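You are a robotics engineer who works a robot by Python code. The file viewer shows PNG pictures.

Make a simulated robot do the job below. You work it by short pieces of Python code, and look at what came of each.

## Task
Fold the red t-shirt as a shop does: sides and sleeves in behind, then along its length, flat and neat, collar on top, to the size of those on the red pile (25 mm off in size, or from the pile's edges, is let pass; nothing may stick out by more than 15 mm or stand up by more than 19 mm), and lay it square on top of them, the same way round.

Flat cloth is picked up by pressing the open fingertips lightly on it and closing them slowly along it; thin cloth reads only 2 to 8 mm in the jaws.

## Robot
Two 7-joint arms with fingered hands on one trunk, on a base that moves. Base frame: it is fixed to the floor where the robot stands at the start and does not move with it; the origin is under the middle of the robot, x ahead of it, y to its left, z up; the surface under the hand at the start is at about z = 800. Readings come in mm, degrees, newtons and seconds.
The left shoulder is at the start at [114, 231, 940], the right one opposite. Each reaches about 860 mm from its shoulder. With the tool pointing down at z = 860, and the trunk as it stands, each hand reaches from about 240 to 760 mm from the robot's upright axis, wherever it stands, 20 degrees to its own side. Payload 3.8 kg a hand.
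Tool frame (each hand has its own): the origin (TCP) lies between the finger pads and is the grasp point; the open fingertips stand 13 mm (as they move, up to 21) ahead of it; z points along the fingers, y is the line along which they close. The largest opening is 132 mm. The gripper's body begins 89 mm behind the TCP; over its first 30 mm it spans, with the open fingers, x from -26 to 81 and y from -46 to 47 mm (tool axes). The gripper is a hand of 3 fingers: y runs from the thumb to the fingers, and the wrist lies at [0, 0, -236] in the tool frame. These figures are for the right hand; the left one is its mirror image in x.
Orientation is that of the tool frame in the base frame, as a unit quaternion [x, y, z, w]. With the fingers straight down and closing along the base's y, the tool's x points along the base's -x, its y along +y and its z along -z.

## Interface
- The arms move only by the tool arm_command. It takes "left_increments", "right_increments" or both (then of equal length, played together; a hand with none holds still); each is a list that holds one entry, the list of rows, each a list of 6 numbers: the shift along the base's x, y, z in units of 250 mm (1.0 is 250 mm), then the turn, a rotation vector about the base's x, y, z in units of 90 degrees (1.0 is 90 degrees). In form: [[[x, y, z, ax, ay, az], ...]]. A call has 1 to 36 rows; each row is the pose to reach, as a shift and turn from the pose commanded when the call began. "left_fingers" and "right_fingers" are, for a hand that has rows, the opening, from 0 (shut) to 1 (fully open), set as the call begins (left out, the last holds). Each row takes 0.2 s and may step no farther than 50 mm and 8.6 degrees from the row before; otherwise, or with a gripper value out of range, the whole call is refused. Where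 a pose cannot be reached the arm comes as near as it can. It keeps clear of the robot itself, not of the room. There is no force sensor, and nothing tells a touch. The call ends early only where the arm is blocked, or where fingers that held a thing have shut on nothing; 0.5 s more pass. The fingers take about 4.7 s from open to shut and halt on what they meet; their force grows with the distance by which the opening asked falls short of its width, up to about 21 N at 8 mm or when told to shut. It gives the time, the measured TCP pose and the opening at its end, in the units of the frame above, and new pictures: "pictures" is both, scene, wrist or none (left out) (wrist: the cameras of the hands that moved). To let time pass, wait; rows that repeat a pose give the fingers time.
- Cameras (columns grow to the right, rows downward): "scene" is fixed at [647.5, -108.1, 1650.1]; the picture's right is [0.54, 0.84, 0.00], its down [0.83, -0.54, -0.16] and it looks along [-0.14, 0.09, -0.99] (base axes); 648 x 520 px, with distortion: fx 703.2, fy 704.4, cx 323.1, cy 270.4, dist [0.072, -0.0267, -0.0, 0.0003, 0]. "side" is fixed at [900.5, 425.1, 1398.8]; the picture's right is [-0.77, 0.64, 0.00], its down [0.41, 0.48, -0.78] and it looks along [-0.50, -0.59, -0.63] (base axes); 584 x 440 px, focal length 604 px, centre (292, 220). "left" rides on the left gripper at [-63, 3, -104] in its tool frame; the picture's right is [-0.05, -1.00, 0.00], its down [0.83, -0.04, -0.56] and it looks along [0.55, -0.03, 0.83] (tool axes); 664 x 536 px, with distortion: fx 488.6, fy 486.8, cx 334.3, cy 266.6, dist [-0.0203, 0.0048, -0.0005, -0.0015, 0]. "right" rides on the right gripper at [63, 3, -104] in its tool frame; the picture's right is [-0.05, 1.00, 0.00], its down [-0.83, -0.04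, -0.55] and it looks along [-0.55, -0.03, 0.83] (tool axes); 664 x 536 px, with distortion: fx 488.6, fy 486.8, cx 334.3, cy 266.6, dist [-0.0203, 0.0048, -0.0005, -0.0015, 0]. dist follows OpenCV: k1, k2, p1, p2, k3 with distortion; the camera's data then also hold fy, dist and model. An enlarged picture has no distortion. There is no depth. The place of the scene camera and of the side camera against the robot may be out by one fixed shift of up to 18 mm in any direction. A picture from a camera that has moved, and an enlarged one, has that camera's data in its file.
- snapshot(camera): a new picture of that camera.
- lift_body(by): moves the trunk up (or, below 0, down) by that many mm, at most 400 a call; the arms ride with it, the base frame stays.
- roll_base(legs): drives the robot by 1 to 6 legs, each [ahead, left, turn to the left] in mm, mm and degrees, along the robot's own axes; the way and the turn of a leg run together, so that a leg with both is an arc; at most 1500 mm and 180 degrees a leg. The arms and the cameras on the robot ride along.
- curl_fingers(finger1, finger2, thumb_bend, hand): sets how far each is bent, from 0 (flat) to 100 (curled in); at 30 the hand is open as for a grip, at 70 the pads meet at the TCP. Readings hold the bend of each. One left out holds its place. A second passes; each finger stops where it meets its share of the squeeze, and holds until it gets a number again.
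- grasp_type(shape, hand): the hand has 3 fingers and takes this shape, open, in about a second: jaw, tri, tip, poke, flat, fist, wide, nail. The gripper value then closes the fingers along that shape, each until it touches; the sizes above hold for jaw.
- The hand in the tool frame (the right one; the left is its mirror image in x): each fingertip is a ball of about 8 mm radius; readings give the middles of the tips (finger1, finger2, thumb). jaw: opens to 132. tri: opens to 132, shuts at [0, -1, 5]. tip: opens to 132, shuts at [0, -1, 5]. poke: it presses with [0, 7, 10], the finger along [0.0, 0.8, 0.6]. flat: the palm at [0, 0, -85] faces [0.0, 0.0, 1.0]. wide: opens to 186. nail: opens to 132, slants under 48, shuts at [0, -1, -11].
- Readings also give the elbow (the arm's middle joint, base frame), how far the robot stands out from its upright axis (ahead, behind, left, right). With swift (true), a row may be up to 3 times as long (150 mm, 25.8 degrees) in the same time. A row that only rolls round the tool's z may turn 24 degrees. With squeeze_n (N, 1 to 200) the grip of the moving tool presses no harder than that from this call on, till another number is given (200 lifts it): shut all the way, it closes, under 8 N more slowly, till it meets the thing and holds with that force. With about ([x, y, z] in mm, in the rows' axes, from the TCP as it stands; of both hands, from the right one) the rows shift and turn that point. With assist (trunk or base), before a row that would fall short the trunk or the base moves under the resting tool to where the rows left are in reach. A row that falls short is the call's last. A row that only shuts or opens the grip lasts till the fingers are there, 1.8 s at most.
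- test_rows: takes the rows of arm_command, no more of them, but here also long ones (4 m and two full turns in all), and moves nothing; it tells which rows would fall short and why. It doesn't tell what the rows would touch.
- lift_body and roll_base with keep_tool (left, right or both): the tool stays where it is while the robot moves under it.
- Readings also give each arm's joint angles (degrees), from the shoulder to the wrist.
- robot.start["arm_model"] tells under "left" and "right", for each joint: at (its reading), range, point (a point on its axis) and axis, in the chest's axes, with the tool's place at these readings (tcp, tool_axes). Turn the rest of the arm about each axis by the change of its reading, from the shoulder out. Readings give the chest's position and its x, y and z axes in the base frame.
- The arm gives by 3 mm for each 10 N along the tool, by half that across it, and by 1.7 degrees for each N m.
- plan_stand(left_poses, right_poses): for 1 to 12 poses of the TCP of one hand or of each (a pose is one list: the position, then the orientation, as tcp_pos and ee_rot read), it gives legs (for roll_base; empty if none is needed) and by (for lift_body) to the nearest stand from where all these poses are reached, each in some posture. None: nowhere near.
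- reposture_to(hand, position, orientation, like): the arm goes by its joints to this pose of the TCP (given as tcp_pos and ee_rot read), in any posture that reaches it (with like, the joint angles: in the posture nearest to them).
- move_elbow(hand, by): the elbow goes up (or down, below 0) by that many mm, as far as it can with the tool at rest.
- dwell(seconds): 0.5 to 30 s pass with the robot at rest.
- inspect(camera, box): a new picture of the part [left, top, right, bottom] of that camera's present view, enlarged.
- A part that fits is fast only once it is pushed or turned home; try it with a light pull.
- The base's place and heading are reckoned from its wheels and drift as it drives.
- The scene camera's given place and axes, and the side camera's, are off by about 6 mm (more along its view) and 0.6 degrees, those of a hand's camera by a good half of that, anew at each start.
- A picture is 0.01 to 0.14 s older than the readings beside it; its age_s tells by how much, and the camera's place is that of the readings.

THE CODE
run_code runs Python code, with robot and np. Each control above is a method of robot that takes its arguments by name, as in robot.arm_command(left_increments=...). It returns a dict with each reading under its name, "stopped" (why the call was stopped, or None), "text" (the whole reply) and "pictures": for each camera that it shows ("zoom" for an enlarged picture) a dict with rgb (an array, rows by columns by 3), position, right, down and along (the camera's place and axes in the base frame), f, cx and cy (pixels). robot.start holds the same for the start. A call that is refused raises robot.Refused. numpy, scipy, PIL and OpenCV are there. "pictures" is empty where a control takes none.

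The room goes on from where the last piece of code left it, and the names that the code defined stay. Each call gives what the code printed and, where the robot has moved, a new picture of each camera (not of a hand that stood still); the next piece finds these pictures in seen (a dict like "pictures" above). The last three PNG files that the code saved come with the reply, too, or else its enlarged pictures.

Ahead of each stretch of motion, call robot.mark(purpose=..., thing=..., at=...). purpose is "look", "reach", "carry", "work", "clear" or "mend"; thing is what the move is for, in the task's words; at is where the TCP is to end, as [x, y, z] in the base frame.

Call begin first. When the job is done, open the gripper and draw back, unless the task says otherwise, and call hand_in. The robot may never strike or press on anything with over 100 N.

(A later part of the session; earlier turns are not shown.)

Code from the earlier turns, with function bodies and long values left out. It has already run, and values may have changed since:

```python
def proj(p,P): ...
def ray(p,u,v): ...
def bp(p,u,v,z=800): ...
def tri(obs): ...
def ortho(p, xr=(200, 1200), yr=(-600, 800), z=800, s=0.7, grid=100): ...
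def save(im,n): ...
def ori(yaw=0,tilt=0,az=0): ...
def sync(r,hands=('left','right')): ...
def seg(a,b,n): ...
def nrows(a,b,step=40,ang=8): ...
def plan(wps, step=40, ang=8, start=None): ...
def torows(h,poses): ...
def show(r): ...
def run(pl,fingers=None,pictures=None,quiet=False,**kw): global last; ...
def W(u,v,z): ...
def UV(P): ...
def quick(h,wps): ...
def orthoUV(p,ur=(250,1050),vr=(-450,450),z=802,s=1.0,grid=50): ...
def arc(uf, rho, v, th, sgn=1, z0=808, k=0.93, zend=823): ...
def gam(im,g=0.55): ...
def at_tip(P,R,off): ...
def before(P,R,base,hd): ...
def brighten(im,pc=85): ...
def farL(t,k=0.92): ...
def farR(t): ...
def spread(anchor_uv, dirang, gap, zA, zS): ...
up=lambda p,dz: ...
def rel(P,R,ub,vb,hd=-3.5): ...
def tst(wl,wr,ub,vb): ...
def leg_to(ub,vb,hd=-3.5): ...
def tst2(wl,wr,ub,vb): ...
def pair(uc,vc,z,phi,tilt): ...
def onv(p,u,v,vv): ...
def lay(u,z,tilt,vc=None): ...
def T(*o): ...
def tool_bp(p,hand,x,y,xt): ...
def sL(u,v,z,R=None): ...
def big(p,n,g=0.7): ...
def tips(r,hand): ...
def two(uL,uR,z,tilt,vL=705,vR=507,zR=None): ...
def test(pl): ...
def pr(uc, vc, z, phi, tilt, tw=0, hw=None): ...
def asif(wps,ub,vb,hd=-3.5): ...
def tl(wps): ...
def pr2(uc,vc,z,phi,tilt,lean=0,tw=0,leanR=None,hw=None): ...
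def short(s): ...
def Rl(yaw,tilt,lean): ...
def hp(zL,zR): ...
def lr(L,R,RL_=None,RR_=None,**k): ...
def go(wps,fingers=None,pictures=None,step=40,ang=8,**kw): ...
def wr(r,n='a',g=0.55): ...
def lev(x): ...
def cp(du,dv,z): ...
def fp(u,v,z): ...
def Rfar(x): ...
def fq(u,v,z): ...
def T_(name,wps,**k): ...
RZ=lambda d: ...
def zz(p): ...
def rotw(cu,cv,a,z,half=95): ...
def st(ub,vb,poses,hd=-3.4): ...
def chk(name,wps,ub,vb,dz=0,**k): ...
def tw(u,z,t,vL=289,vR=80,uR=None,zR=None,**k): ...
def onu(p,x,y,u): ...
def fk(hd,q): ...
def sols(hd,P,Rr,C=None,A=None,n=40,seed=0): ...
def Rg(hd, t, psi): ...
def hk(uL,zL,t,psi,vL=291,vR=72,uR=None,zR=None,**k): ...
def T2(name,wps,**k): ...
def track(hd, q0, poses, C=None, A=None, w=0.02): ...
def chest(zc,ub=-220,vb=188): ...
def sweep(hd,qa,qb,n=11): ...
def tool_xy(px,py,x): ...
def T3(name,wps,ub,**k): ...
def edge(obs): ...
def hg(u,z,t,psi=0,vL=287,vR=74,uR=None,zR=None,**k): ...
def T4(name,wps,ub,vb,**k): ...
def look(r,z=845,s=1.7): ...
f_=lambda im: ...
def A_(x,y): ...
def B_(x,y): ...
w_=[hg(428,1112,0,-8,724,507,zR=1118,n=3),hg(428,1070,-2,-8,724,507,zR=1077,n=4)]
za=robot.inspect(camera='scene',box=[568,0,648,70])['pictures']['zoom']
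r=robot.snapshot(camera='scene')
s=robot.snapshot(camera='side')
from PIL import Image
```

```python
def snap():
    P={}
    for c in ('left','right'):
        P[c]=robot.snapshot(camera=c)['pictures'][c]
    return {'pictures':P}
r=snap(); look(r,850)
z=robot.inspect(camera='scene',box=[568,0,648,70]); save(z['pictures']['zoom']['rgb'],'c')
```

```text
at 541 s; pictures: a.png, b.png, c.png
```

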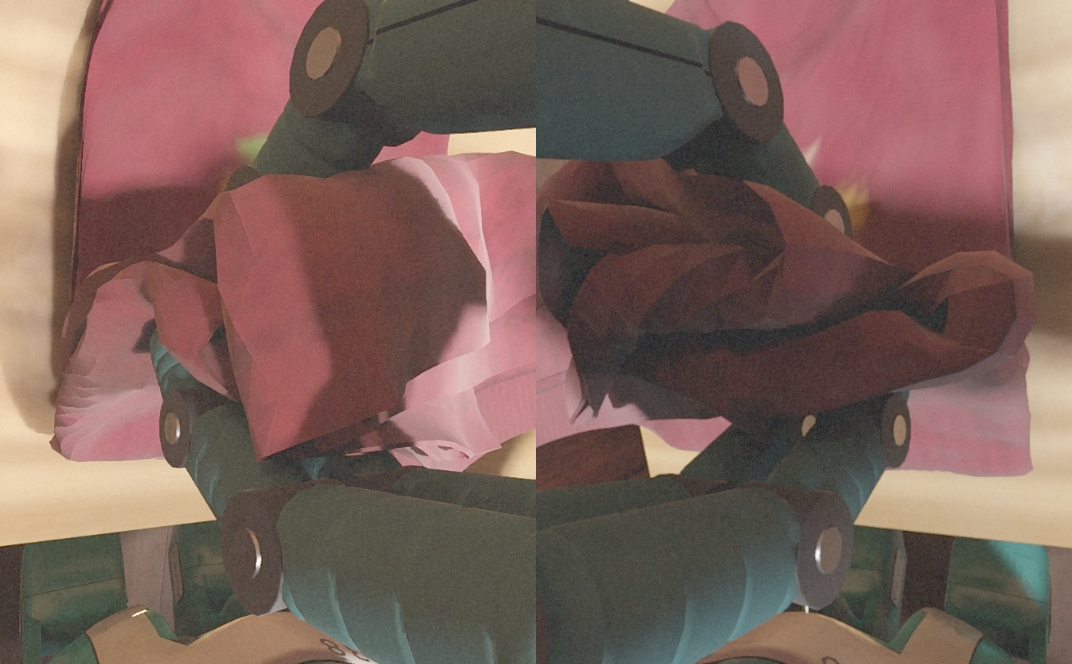

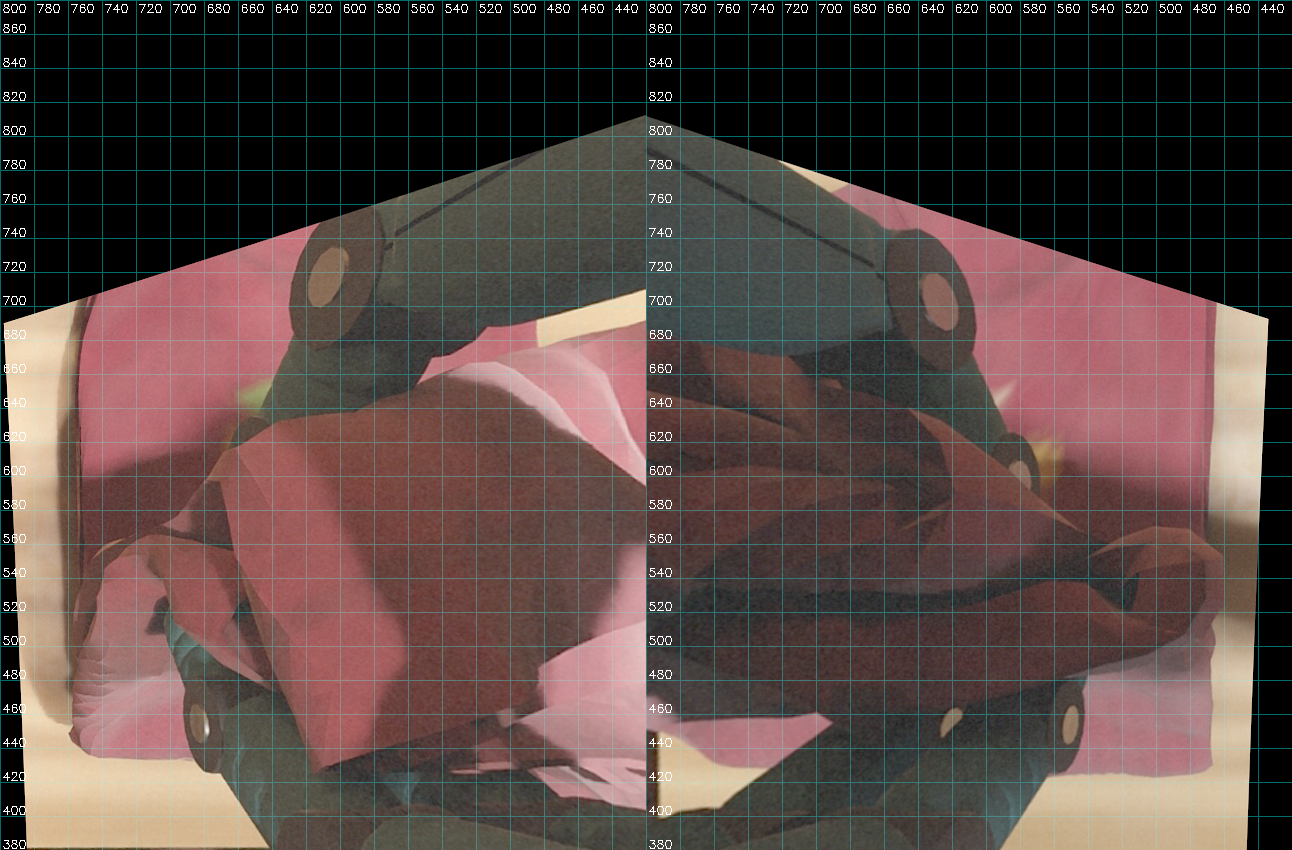

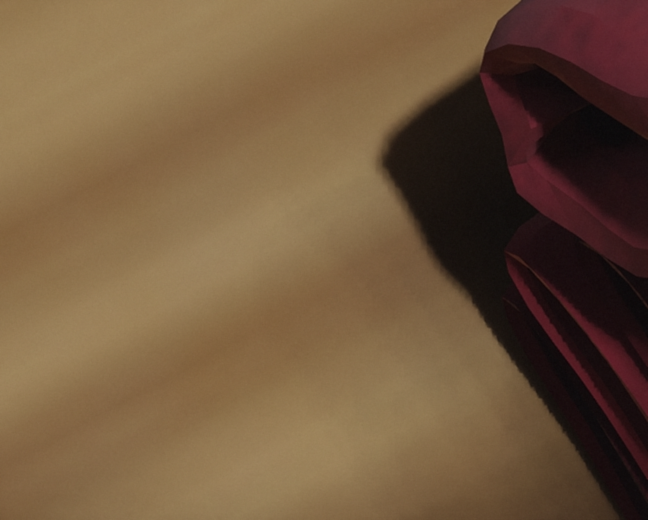

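```python
robot.mark(purpose='carry',thing='red t-shirt',at=list(map(float,W(590,615,1040))))
r=go([hg(586,1036,-14,-8,724,507,zR=1043,n=4)],pictures='both')
look(r,850)
z=robot.inspect(camera='scene',box=[568,0,648,70]); save(gam(z['pictures']['zoom']['rgb'],0.6),'c')
```

```text
t 542.3 stopped None
left [630.4, 686.7, 1040.2] cmd [ 630.3  686.1 1040.8] dR 0.2 gap 0.0 q [128.4, 53.9, -90.0, 100.6, -55.2, 95.7, 70.3] elb [582.1, 929.9, 1289.0]
right [617.5, 472.0, 1047.4] cmd [ 617.1  470.9 1047.8] dR 0.4 gap 0.0 q [128.1, 54.8, -88.6, 100.7, -55.9, 97.3, 69.6] elb [533.1, 238.9, 1289.0]
base [220.7, 614.1, -4.0] chest [241.5, 608.6, 1136.8]
at 543 s; pictures: scene, right, left, side, a.png, b.png, c.png
```

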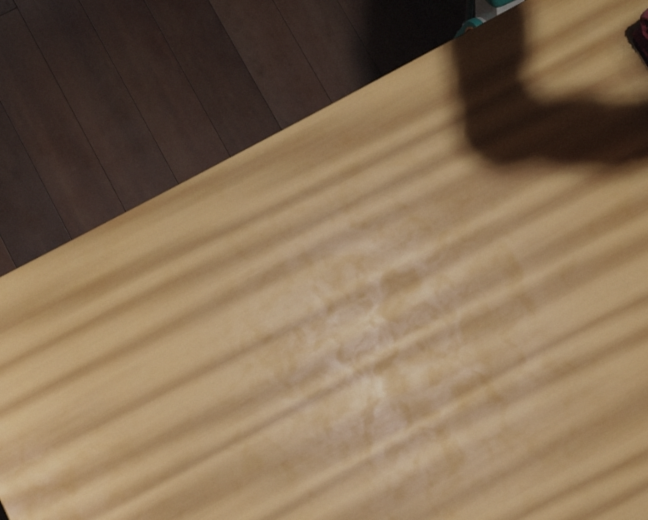

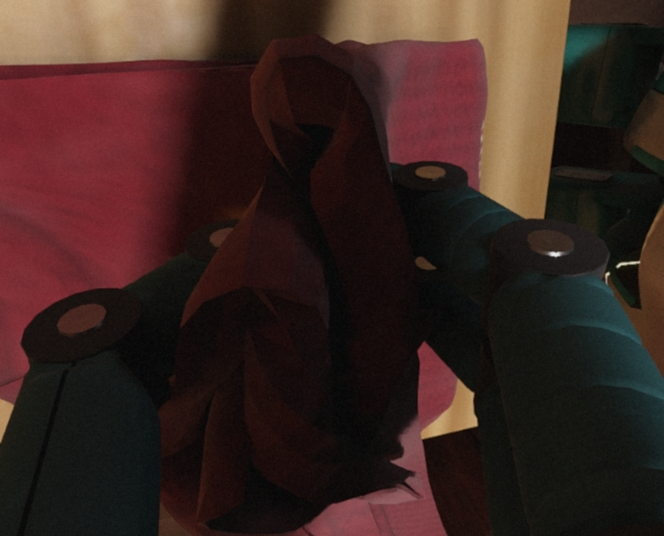

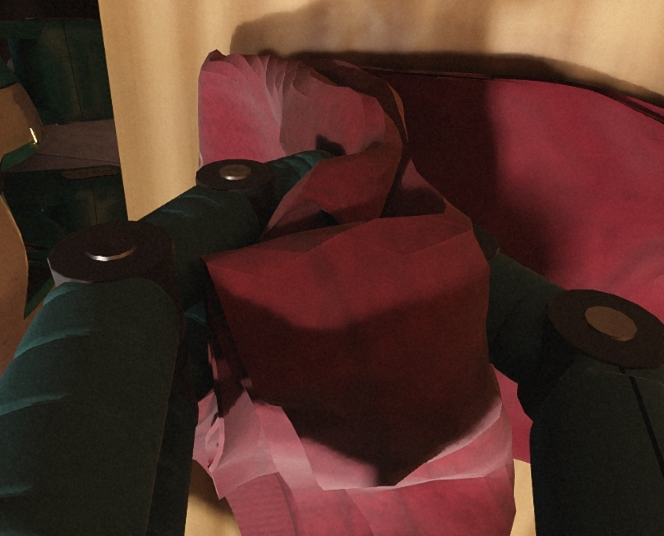

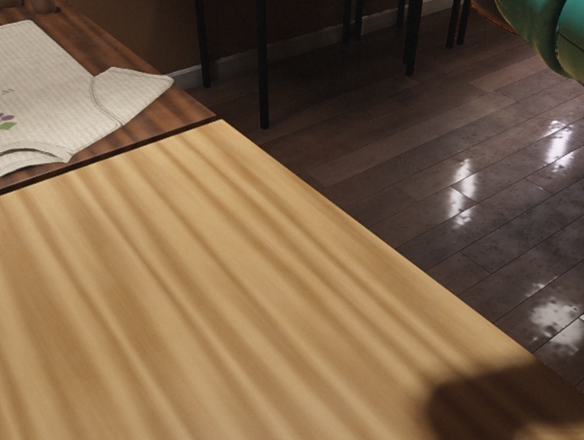

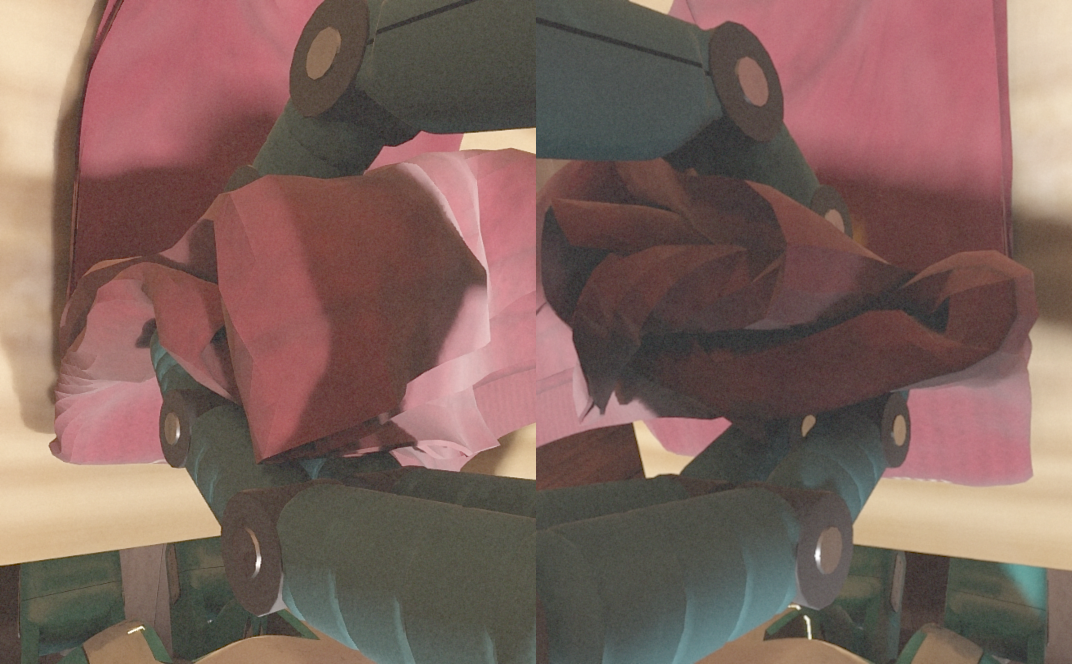

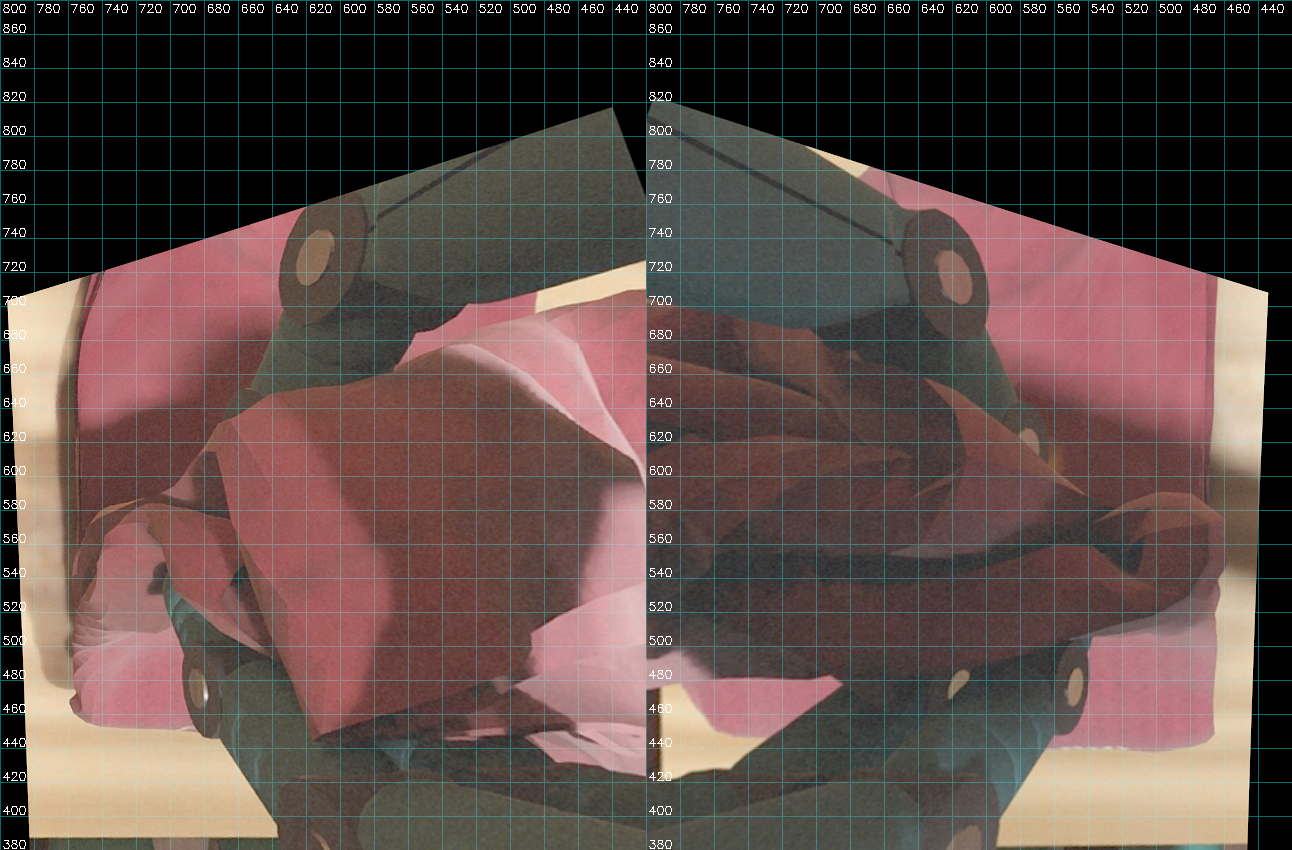

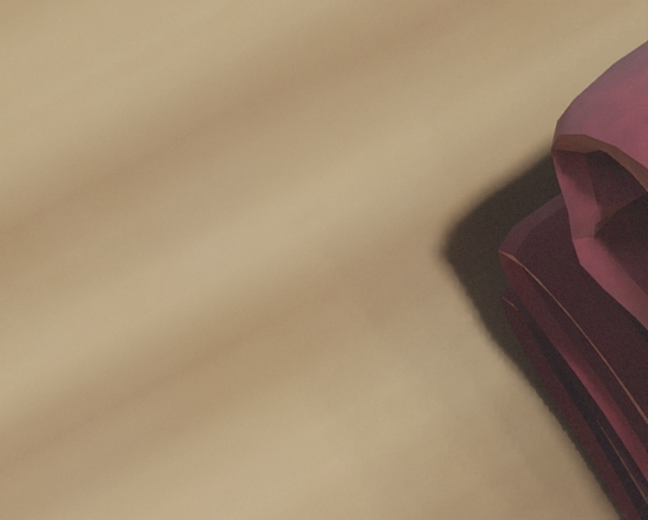

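```python
Z=z['pictures']['zoom']; Pr=r['pictures']['right']; Pl=r['pictures']['left']
for a,b in [((555,148),(484,42)),((557,125),(484,42)),((575,255),(484,42))]:
    X,e=tri([(Z,*a),(Pr,*b)]); print(UV(X).round(1),np.round(e,1))
for zz in (830,838,850,860,870): print(zz,'pile corner',UV(bp(Z,499,252,zz)).round(1),'crease',UV(bp(Z,555,148,zz)).round(1),'R',UV(bp(Pr,484,42,zz)).round(1),UV(bp(Pr,486,100,zz)).round(1),'L',UV(bp(Pl,200,100,zz)).round(1))
print(UV(Pr['position']),UV(Pl['position']))
z2=robot.inspect(camera='right',box=[330,0,560,200]);z3=robot.inspect(camera='left',box=[130,10,360,210])
save(gam(np.hstack([z3['pictures']['zoom']['rgb'],z2['pictures']['zoom']['rgb']]),0.55),'a')
```

```text
[459.3 465.9 872. ] [4.8 4.8]
[458.  466.6 872.8] [3.1 3.1]
[469.6 462.3 875.2] [13. 13.]
830 pile corner [464.5 472.8 830. ] crease [453.6 491.2 830. ] R [431.1 468.9 830. ] [426.6 506.5 830. ] L [442.3 725.1 830. ]
838 pile corner [466.4 467.6 838. ] crease [455.5 485.8 838. ] R [435.5 468.7 838. ] [431.1 505.4 838. ] L [446.6 726.3 838. ]
850 pile corner [469.1 459.6 850. ] crease [458.4 477.6 850. ] R [442.2 468.4 850. ] [437.9 503.7 850. ] L [453.  728.1 850. ]
860 pile corner [471.4 453.  860. ] crease [460.8 470.8 860. ] R [447.7 468.1 860. ] [443.6 502.2 860. ] L [458.4 729.6 860. ]
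870 pile corner [473.7 446.4 870. ] crease [463.3 463.9 870. ] R [453.2 467.9 870. ] [449.2 500.8 870. ] L [463.7 731.  870. ]
[ 610.5  460.1 1155.1] [ 612.4  772.3 1148.2]
at 543 s; pictures: a.png
```

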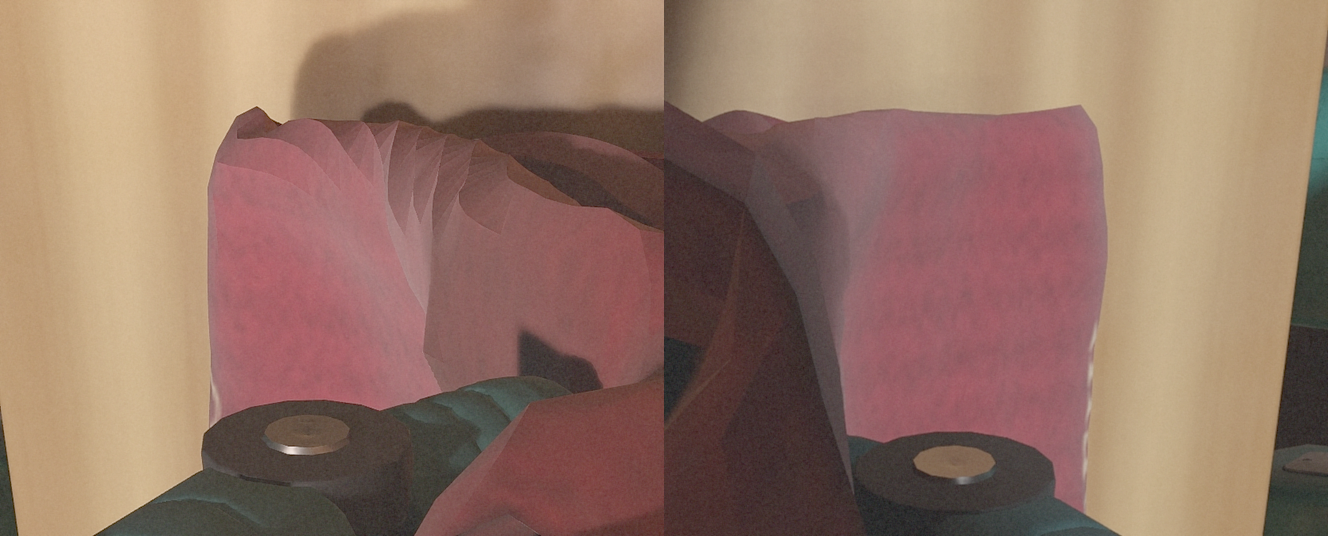

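```python
r=go([hg(620,1000,-18,-8,724,507,zR=1006,n=3),hg(650,958,-22,-8,724,507,zR=963,uR=652,n=3)],pictures='both')
look(r,860)
z=robot.inspect(camera='scene',box=[568,0,648,70]); save(gam(z['pictures']['zoom']['rgb'],0.6),'c')
```

```text
t 544.7 stopped None
left [694.8, 683.2, 962.7] cmd [694.8 682.2 962.6] dR 0.3 gap 0.0 q [118.0, 43.8, -93.2, 79.1, -58.6, 97.9, 56.0] elb [614.0, 888.9, 1226.8]
right [683.7, 467.9, 967.6] cmd [683.6 466.8 967.6] dR 0.1 gap 0.0 q [118.4, 44.1, -93.3, 78.3, -58.6, 98.8, 54.2] elb [571.1, 279.1, 1229.0]
base [220.7, 614.1, -4.0] chest [241.9, 609.0, 1136.6]
at 546 s; pictures: scene, right, left, side, a.png, b.png, c.png
```

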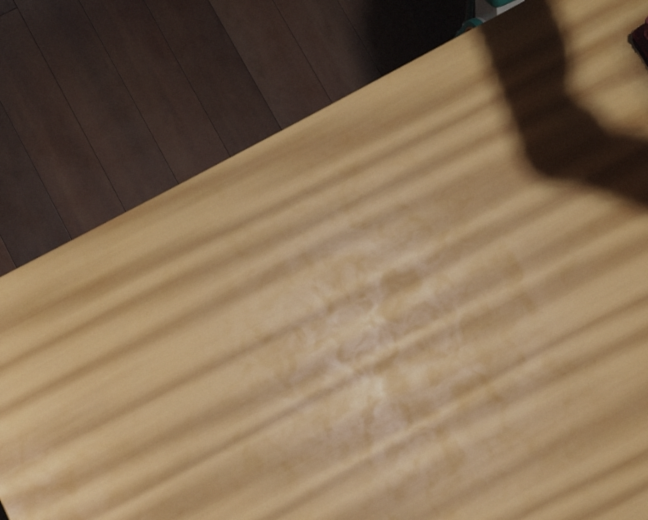

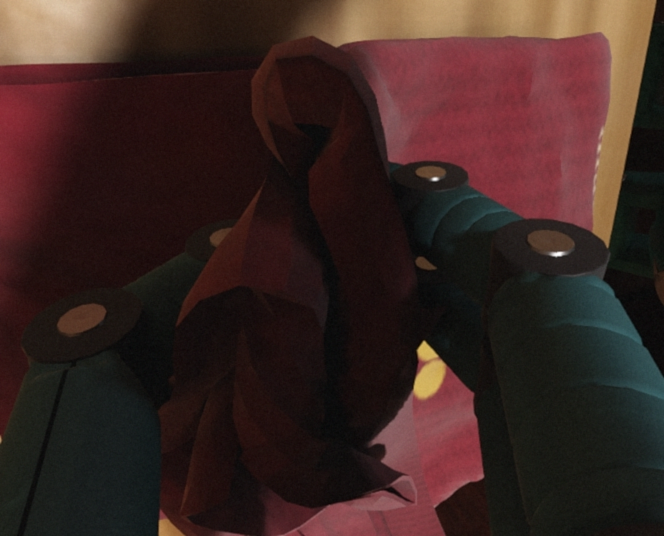

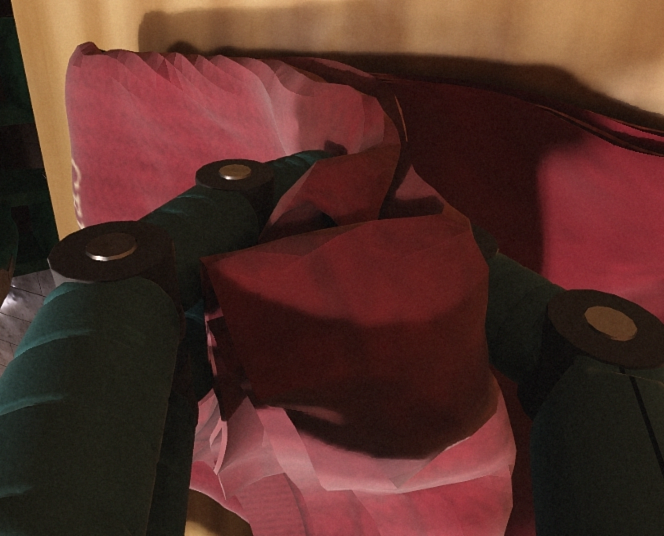

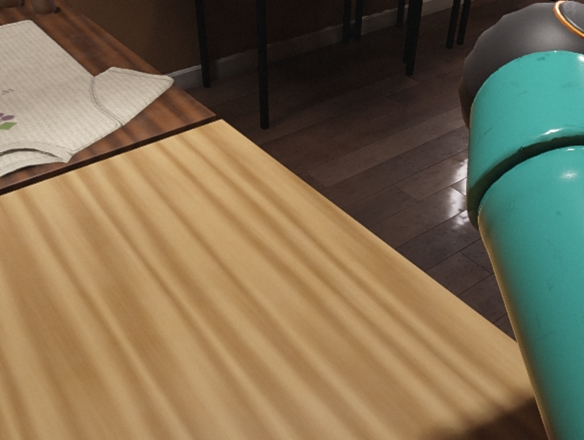

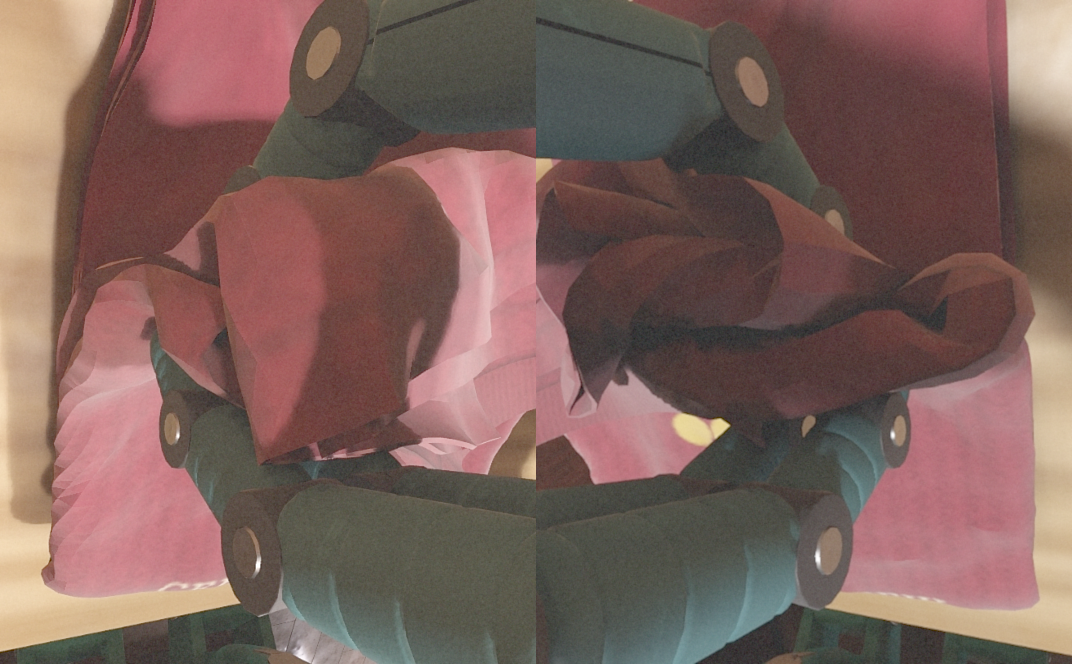

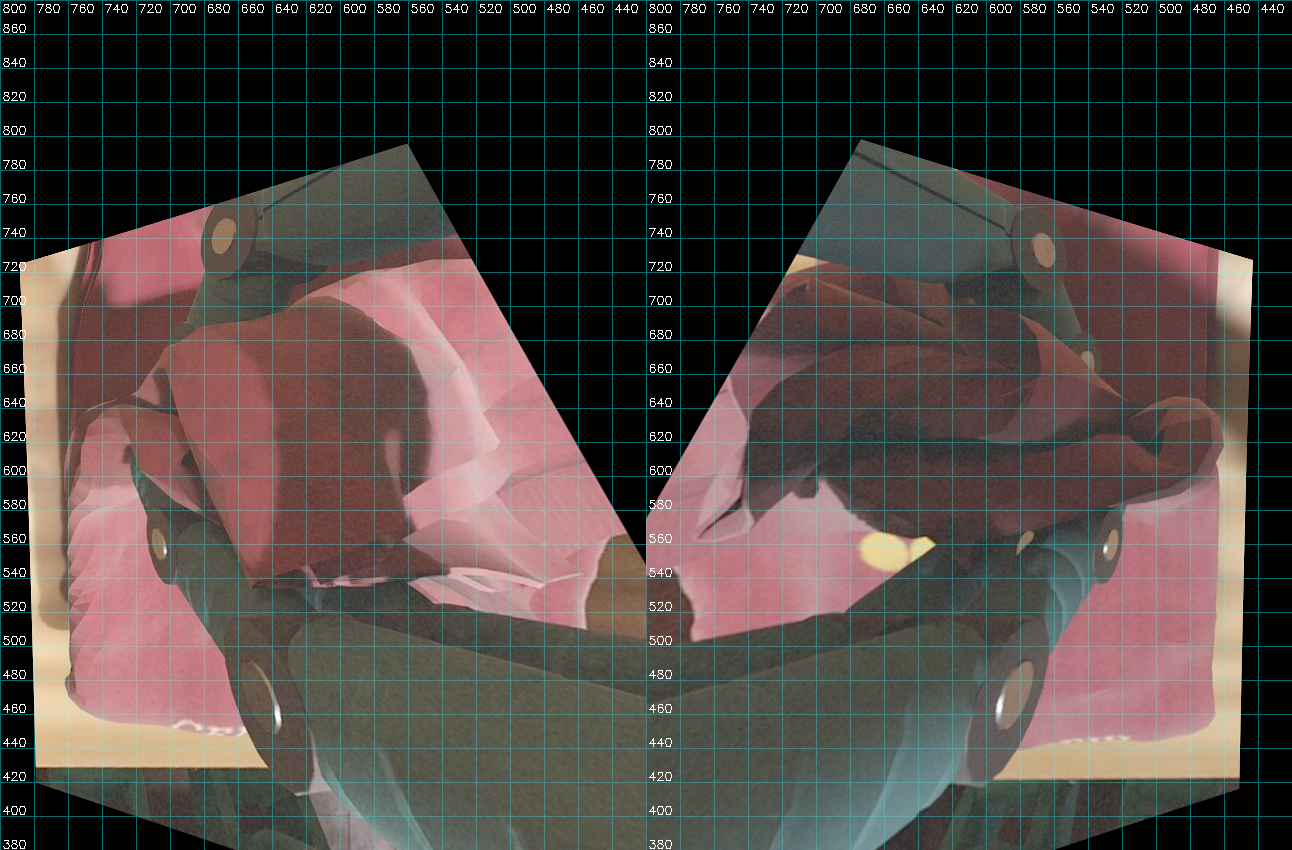

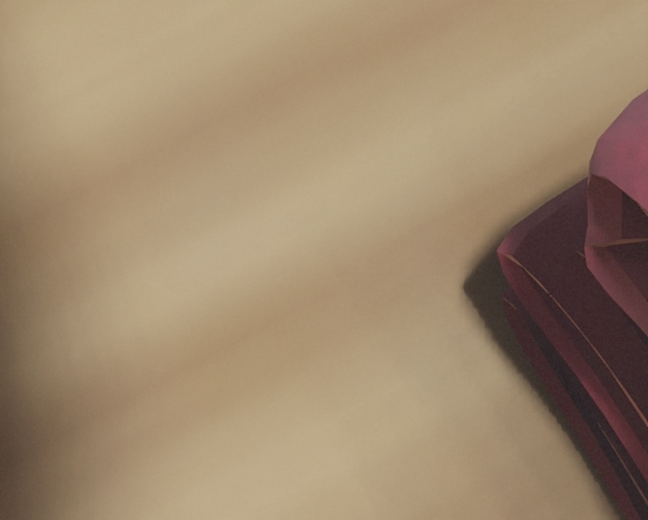

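```python
Z=z['pictures']['zoom']; Pr=r['pictures']['right']
X,e=tri([(Z,590,172),(Pr,608,38)]); print(UV(X).round(1),np.round(e,1))
r=go([hg(673,918,-26,-8,724,507,zR=921,uR=676,n=3),hg(688,884,-29,-8,724,507,zR=885,uR=692,n=3),hg(695,866,-30,-8,724,507,zR=866,uR=699,n=2)],pictures='both')
look(r,850)
print(tips(r,'left'),tips(r,'right'))
z=robot.inspect(camera='scene',box=[568,0,648,70]); save(gam(z['pictures']['zoom']['rgb'],0.6),'c')
```

```text
[468.8 466.9 872.4] [1.9 1.9]
t 552.1 stopped None
left [739.9, 680.9, 870.5] cmd [740.3 679.4 870.3] dR 0.2 gap 0.0 q [107.5, 28.0, -95.7, 47.5, -61.1, 103.0, 37.8] elb [625.9, 821.1, 1144.0]
right [731.2, 464.9, 871.1] cmd [731.2 463.9 870.3] dR 0.1 gap 0.0 q [107.5, 27.0, -96.2, 44.7, -61.6, 103.9, 35.3] elb [593.9, 352.0, 1141.7]
base [220.7, 614.1, -4.0] chest [241.8, 608.8, 1136.6]
[array([686.8, 737.7, 870.4]), array([687. , 713.7, 867. ]), array([704.8, 726.1, 859.5])] [array([694.4, 495.5, 870.2]), array([692.4, 520.2, 868. ]), array([710. , 507.6, 859.6])]
at 553 s; pictures: scene, right, left, side, a.png, b.png, c.png
```

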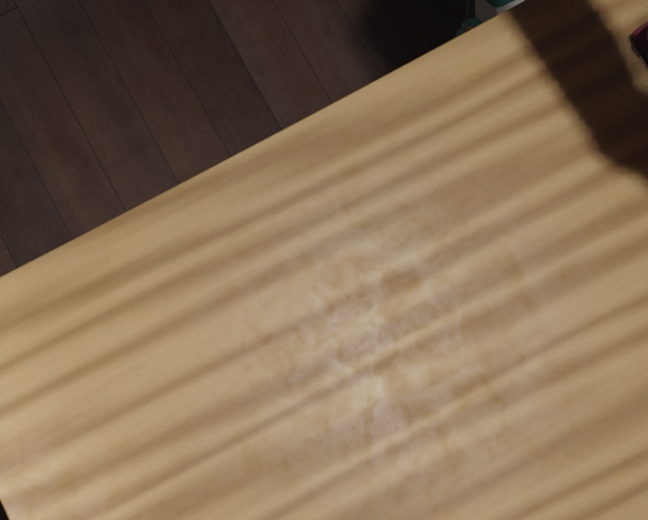

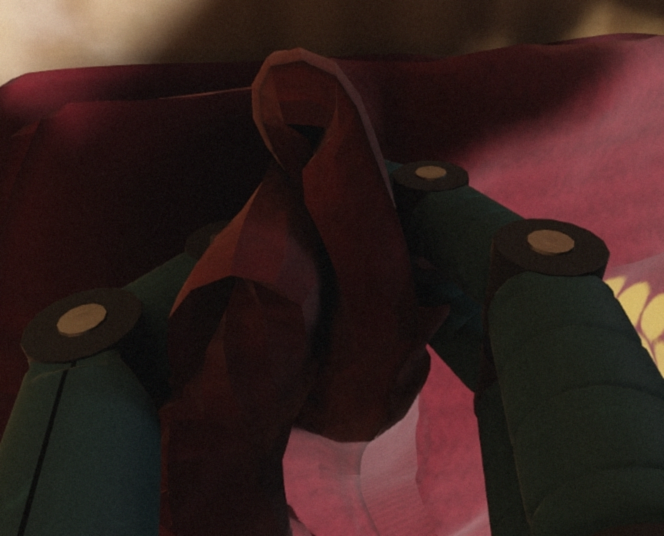

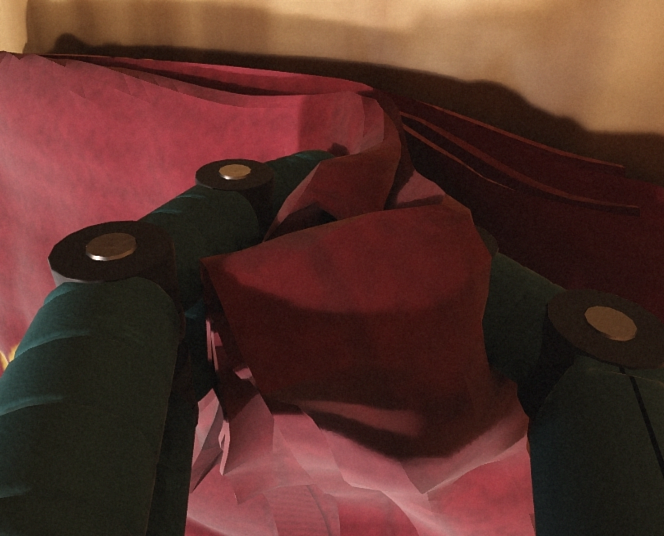

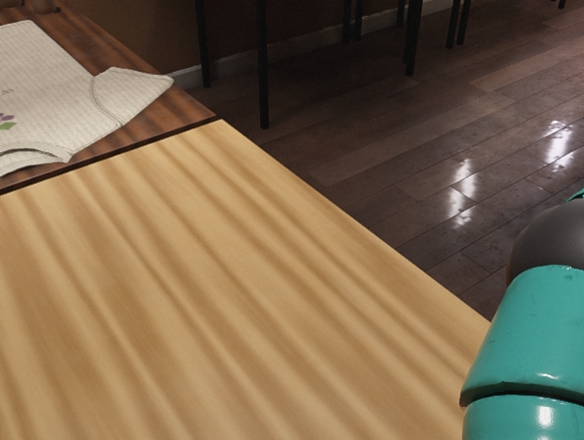

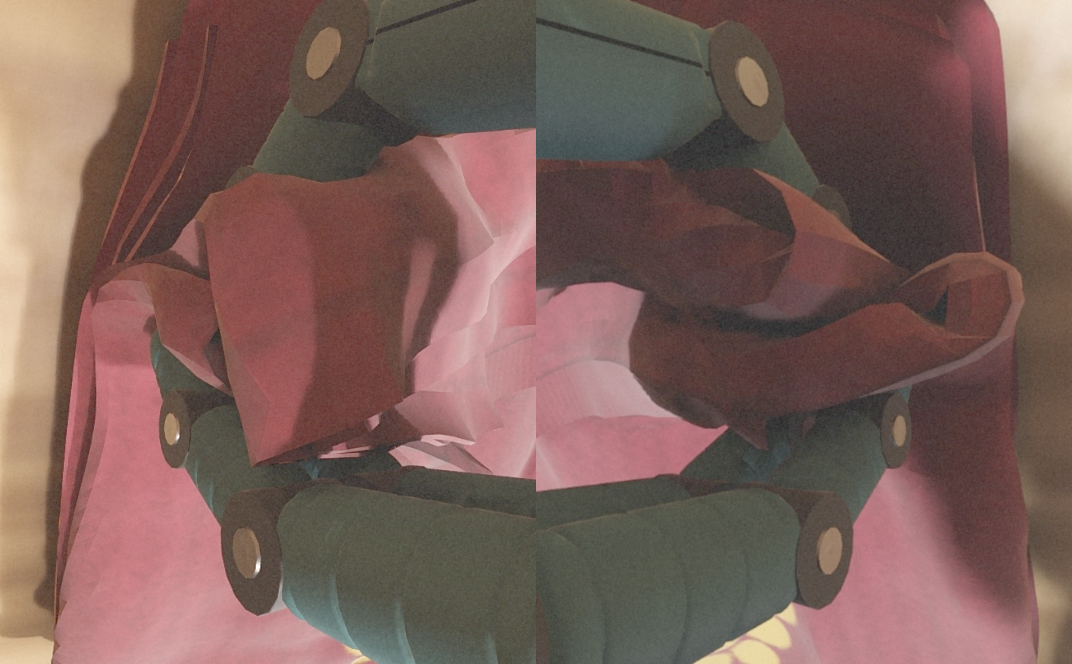

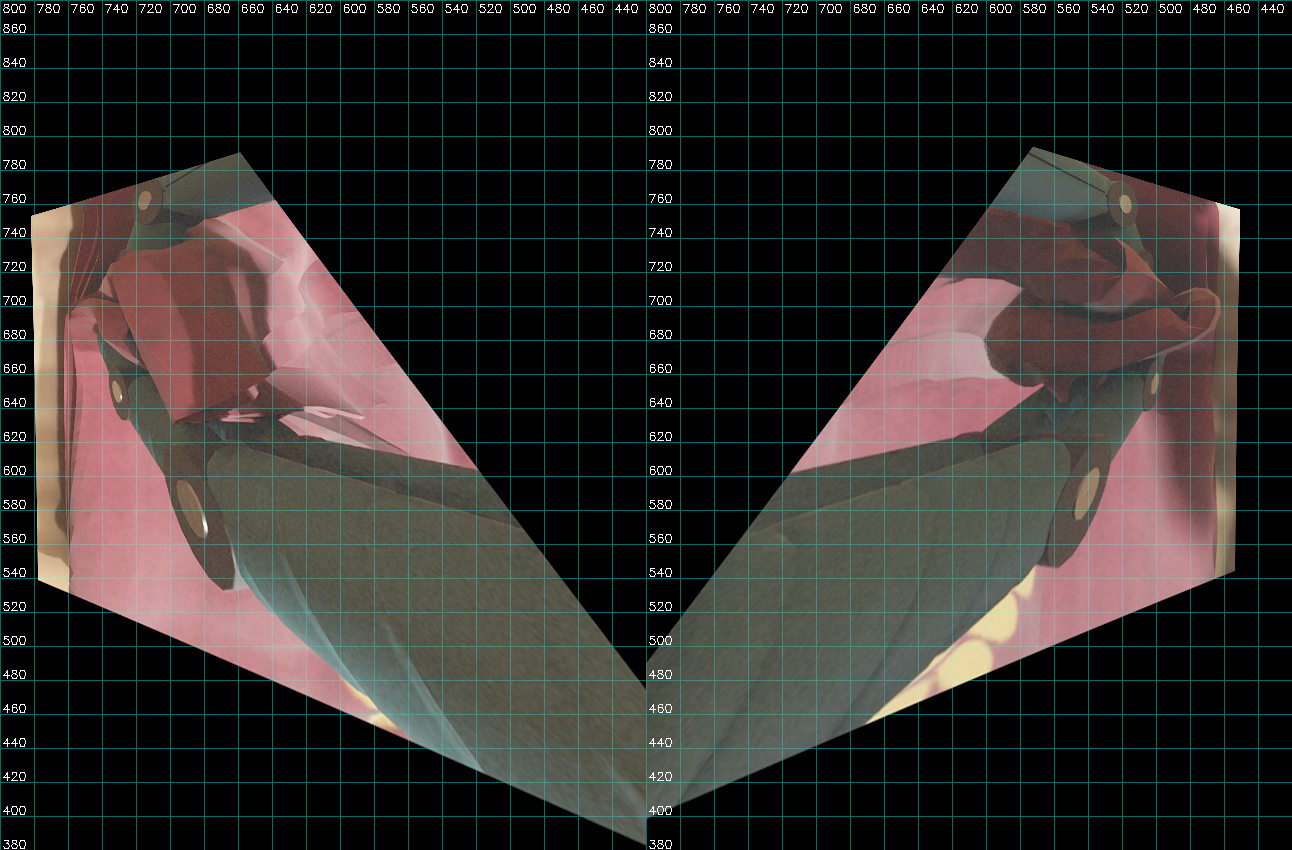

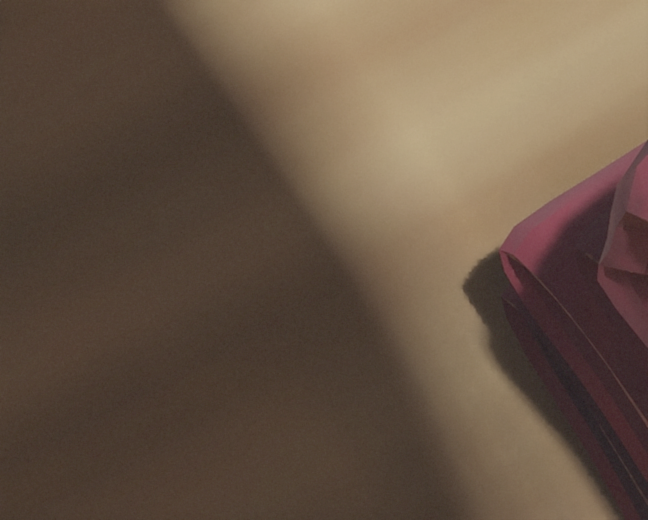

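```python
print(r['left_fingertips'],r['right_fingertips'],r.get('left_finger_bend'),[k for k in r if 'left' in k])
off={h:np.mean(np.array(r[h+'_fingertips'])[:2],0) for h in('left','right')}
print(off)
T2('a',[hk(690,867,-10,0,725,508,uR=695,n=3),hk(740,867,-10,0,725,506),hk(800,867,-4,0,720,506)])
T2('b',[hk(690,867,-10,0,725,508,uR=695,n=3),hk(740,867,-10,0,725,506),hk(815,867,-2,0,720,506)])
T2('c',[hk(690,867,-10,0,725,508,uR=695,n=3),hk(740,867,-10,0,725,506),hk(815,867,0,12,670,550)])
```

```text
[[-12.1, 8.7, 6.9], [12.1, 6.9, 6.4], [-0.5, -12.3, 5.7]] [[12.5, 5.7, 6.1], [-12.4, 6.3, 5.5], [0.3, -13.2, 5.8]] None ['left_tcp_pos', 'left_ee_rot', 'left_finger_gap', 'left_shape', 'left_bend', 'left_fingertips', 'left_joint angles', 'left_elbow', "left joints allow a turn about the tool's z of", 'trunk travel left (down, up)']
{'left': array([0.  , 7.8 , 6.65]), 'right': array([0.05, 6.  , 5.8 ])}
a 7 | every row is in reach
b 7 | every row is in reach
c 8 | every row is in reach
at 555 s; pictures: scene, side
```

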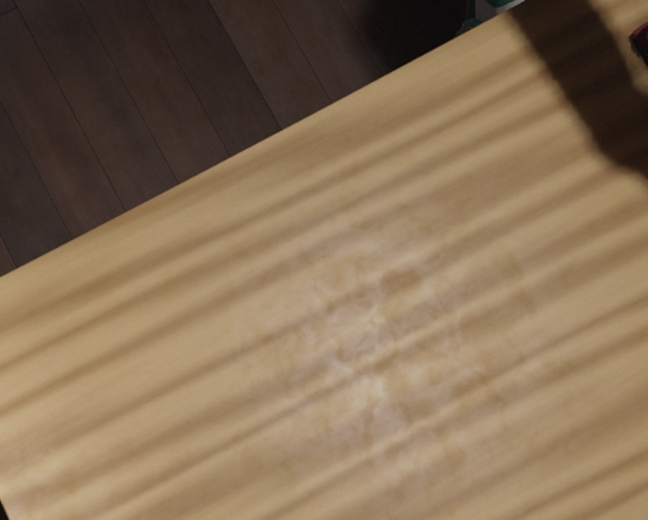

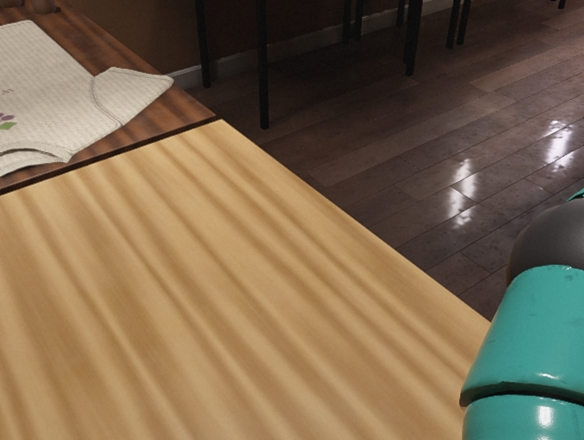

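```python
robot.mark(purpose='work',thing='red t-shirt (let go and lay the collar end flat)',at=list(map(float,W(790,615,872))))
r=go([hk(687,867,-10,0,725,508,uR=693,n=3)])
print(r['left_bend'],r['right_bend'])
r=robot.curl_fingers(thumb_bend=25,hand='left'); r=robot.curl_fingers(thumb_bend=25,hand='right'); last=r
print(r['left_bend'],r['right_bend'],r['left_fingertips'],r['right_fingertips'])
print(tips(r,'left'),tips(r,'right'))
rr=snap(); look(rr,850)
```

```text
t 556.1 stopped None
left [738.8, 682.4, 872.9] cmd [738.8 681.2 872.2] dR 0.4 gap 0.0 q [110.8, 46.5, -95.8, 82.8, -69.6, 77.6, 55.0] elb [615.0, 915.0, 1191.0]
right [730.1, 464.9, 871.7] cmd [729.6 464.4 871.7] dR 0.3 gap 0.0 q [109.8, 46.1, -94.6, 81.1, -70.4, 78.7, 53.5] elb [571.0, 255.0, 1186.0]
base [220.6, 614.1, -4.0] chest [241.4, 608.8, 1137.5]
[70.0, 70.0, 69.0] [71.0, 70.0, 69.0]
[80.0, 80.0, 28.0] [80.0, 80.0, 37.0] [[-11.7, -13.7, -4.5], [12.3, -12.5, -3.7], [-0.1, -83.9, -0.6]] [[12.2, -14.0, -4.0], [-12.1, -12.2, -4.1], [0.1, -63.0, 6.4]]
[array([710.3, 738. , 874.5]), array([708.8, 714. , 873.9]), array([778.7, 726.1, 858.8])] [array([714.5, 496.8, 873.6]), array([712.7, 521.1, 873.9]), array([761. , 509. , 854.9])]
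at 559 s; pictures: scene, right, left, side, a.png, b.png
```

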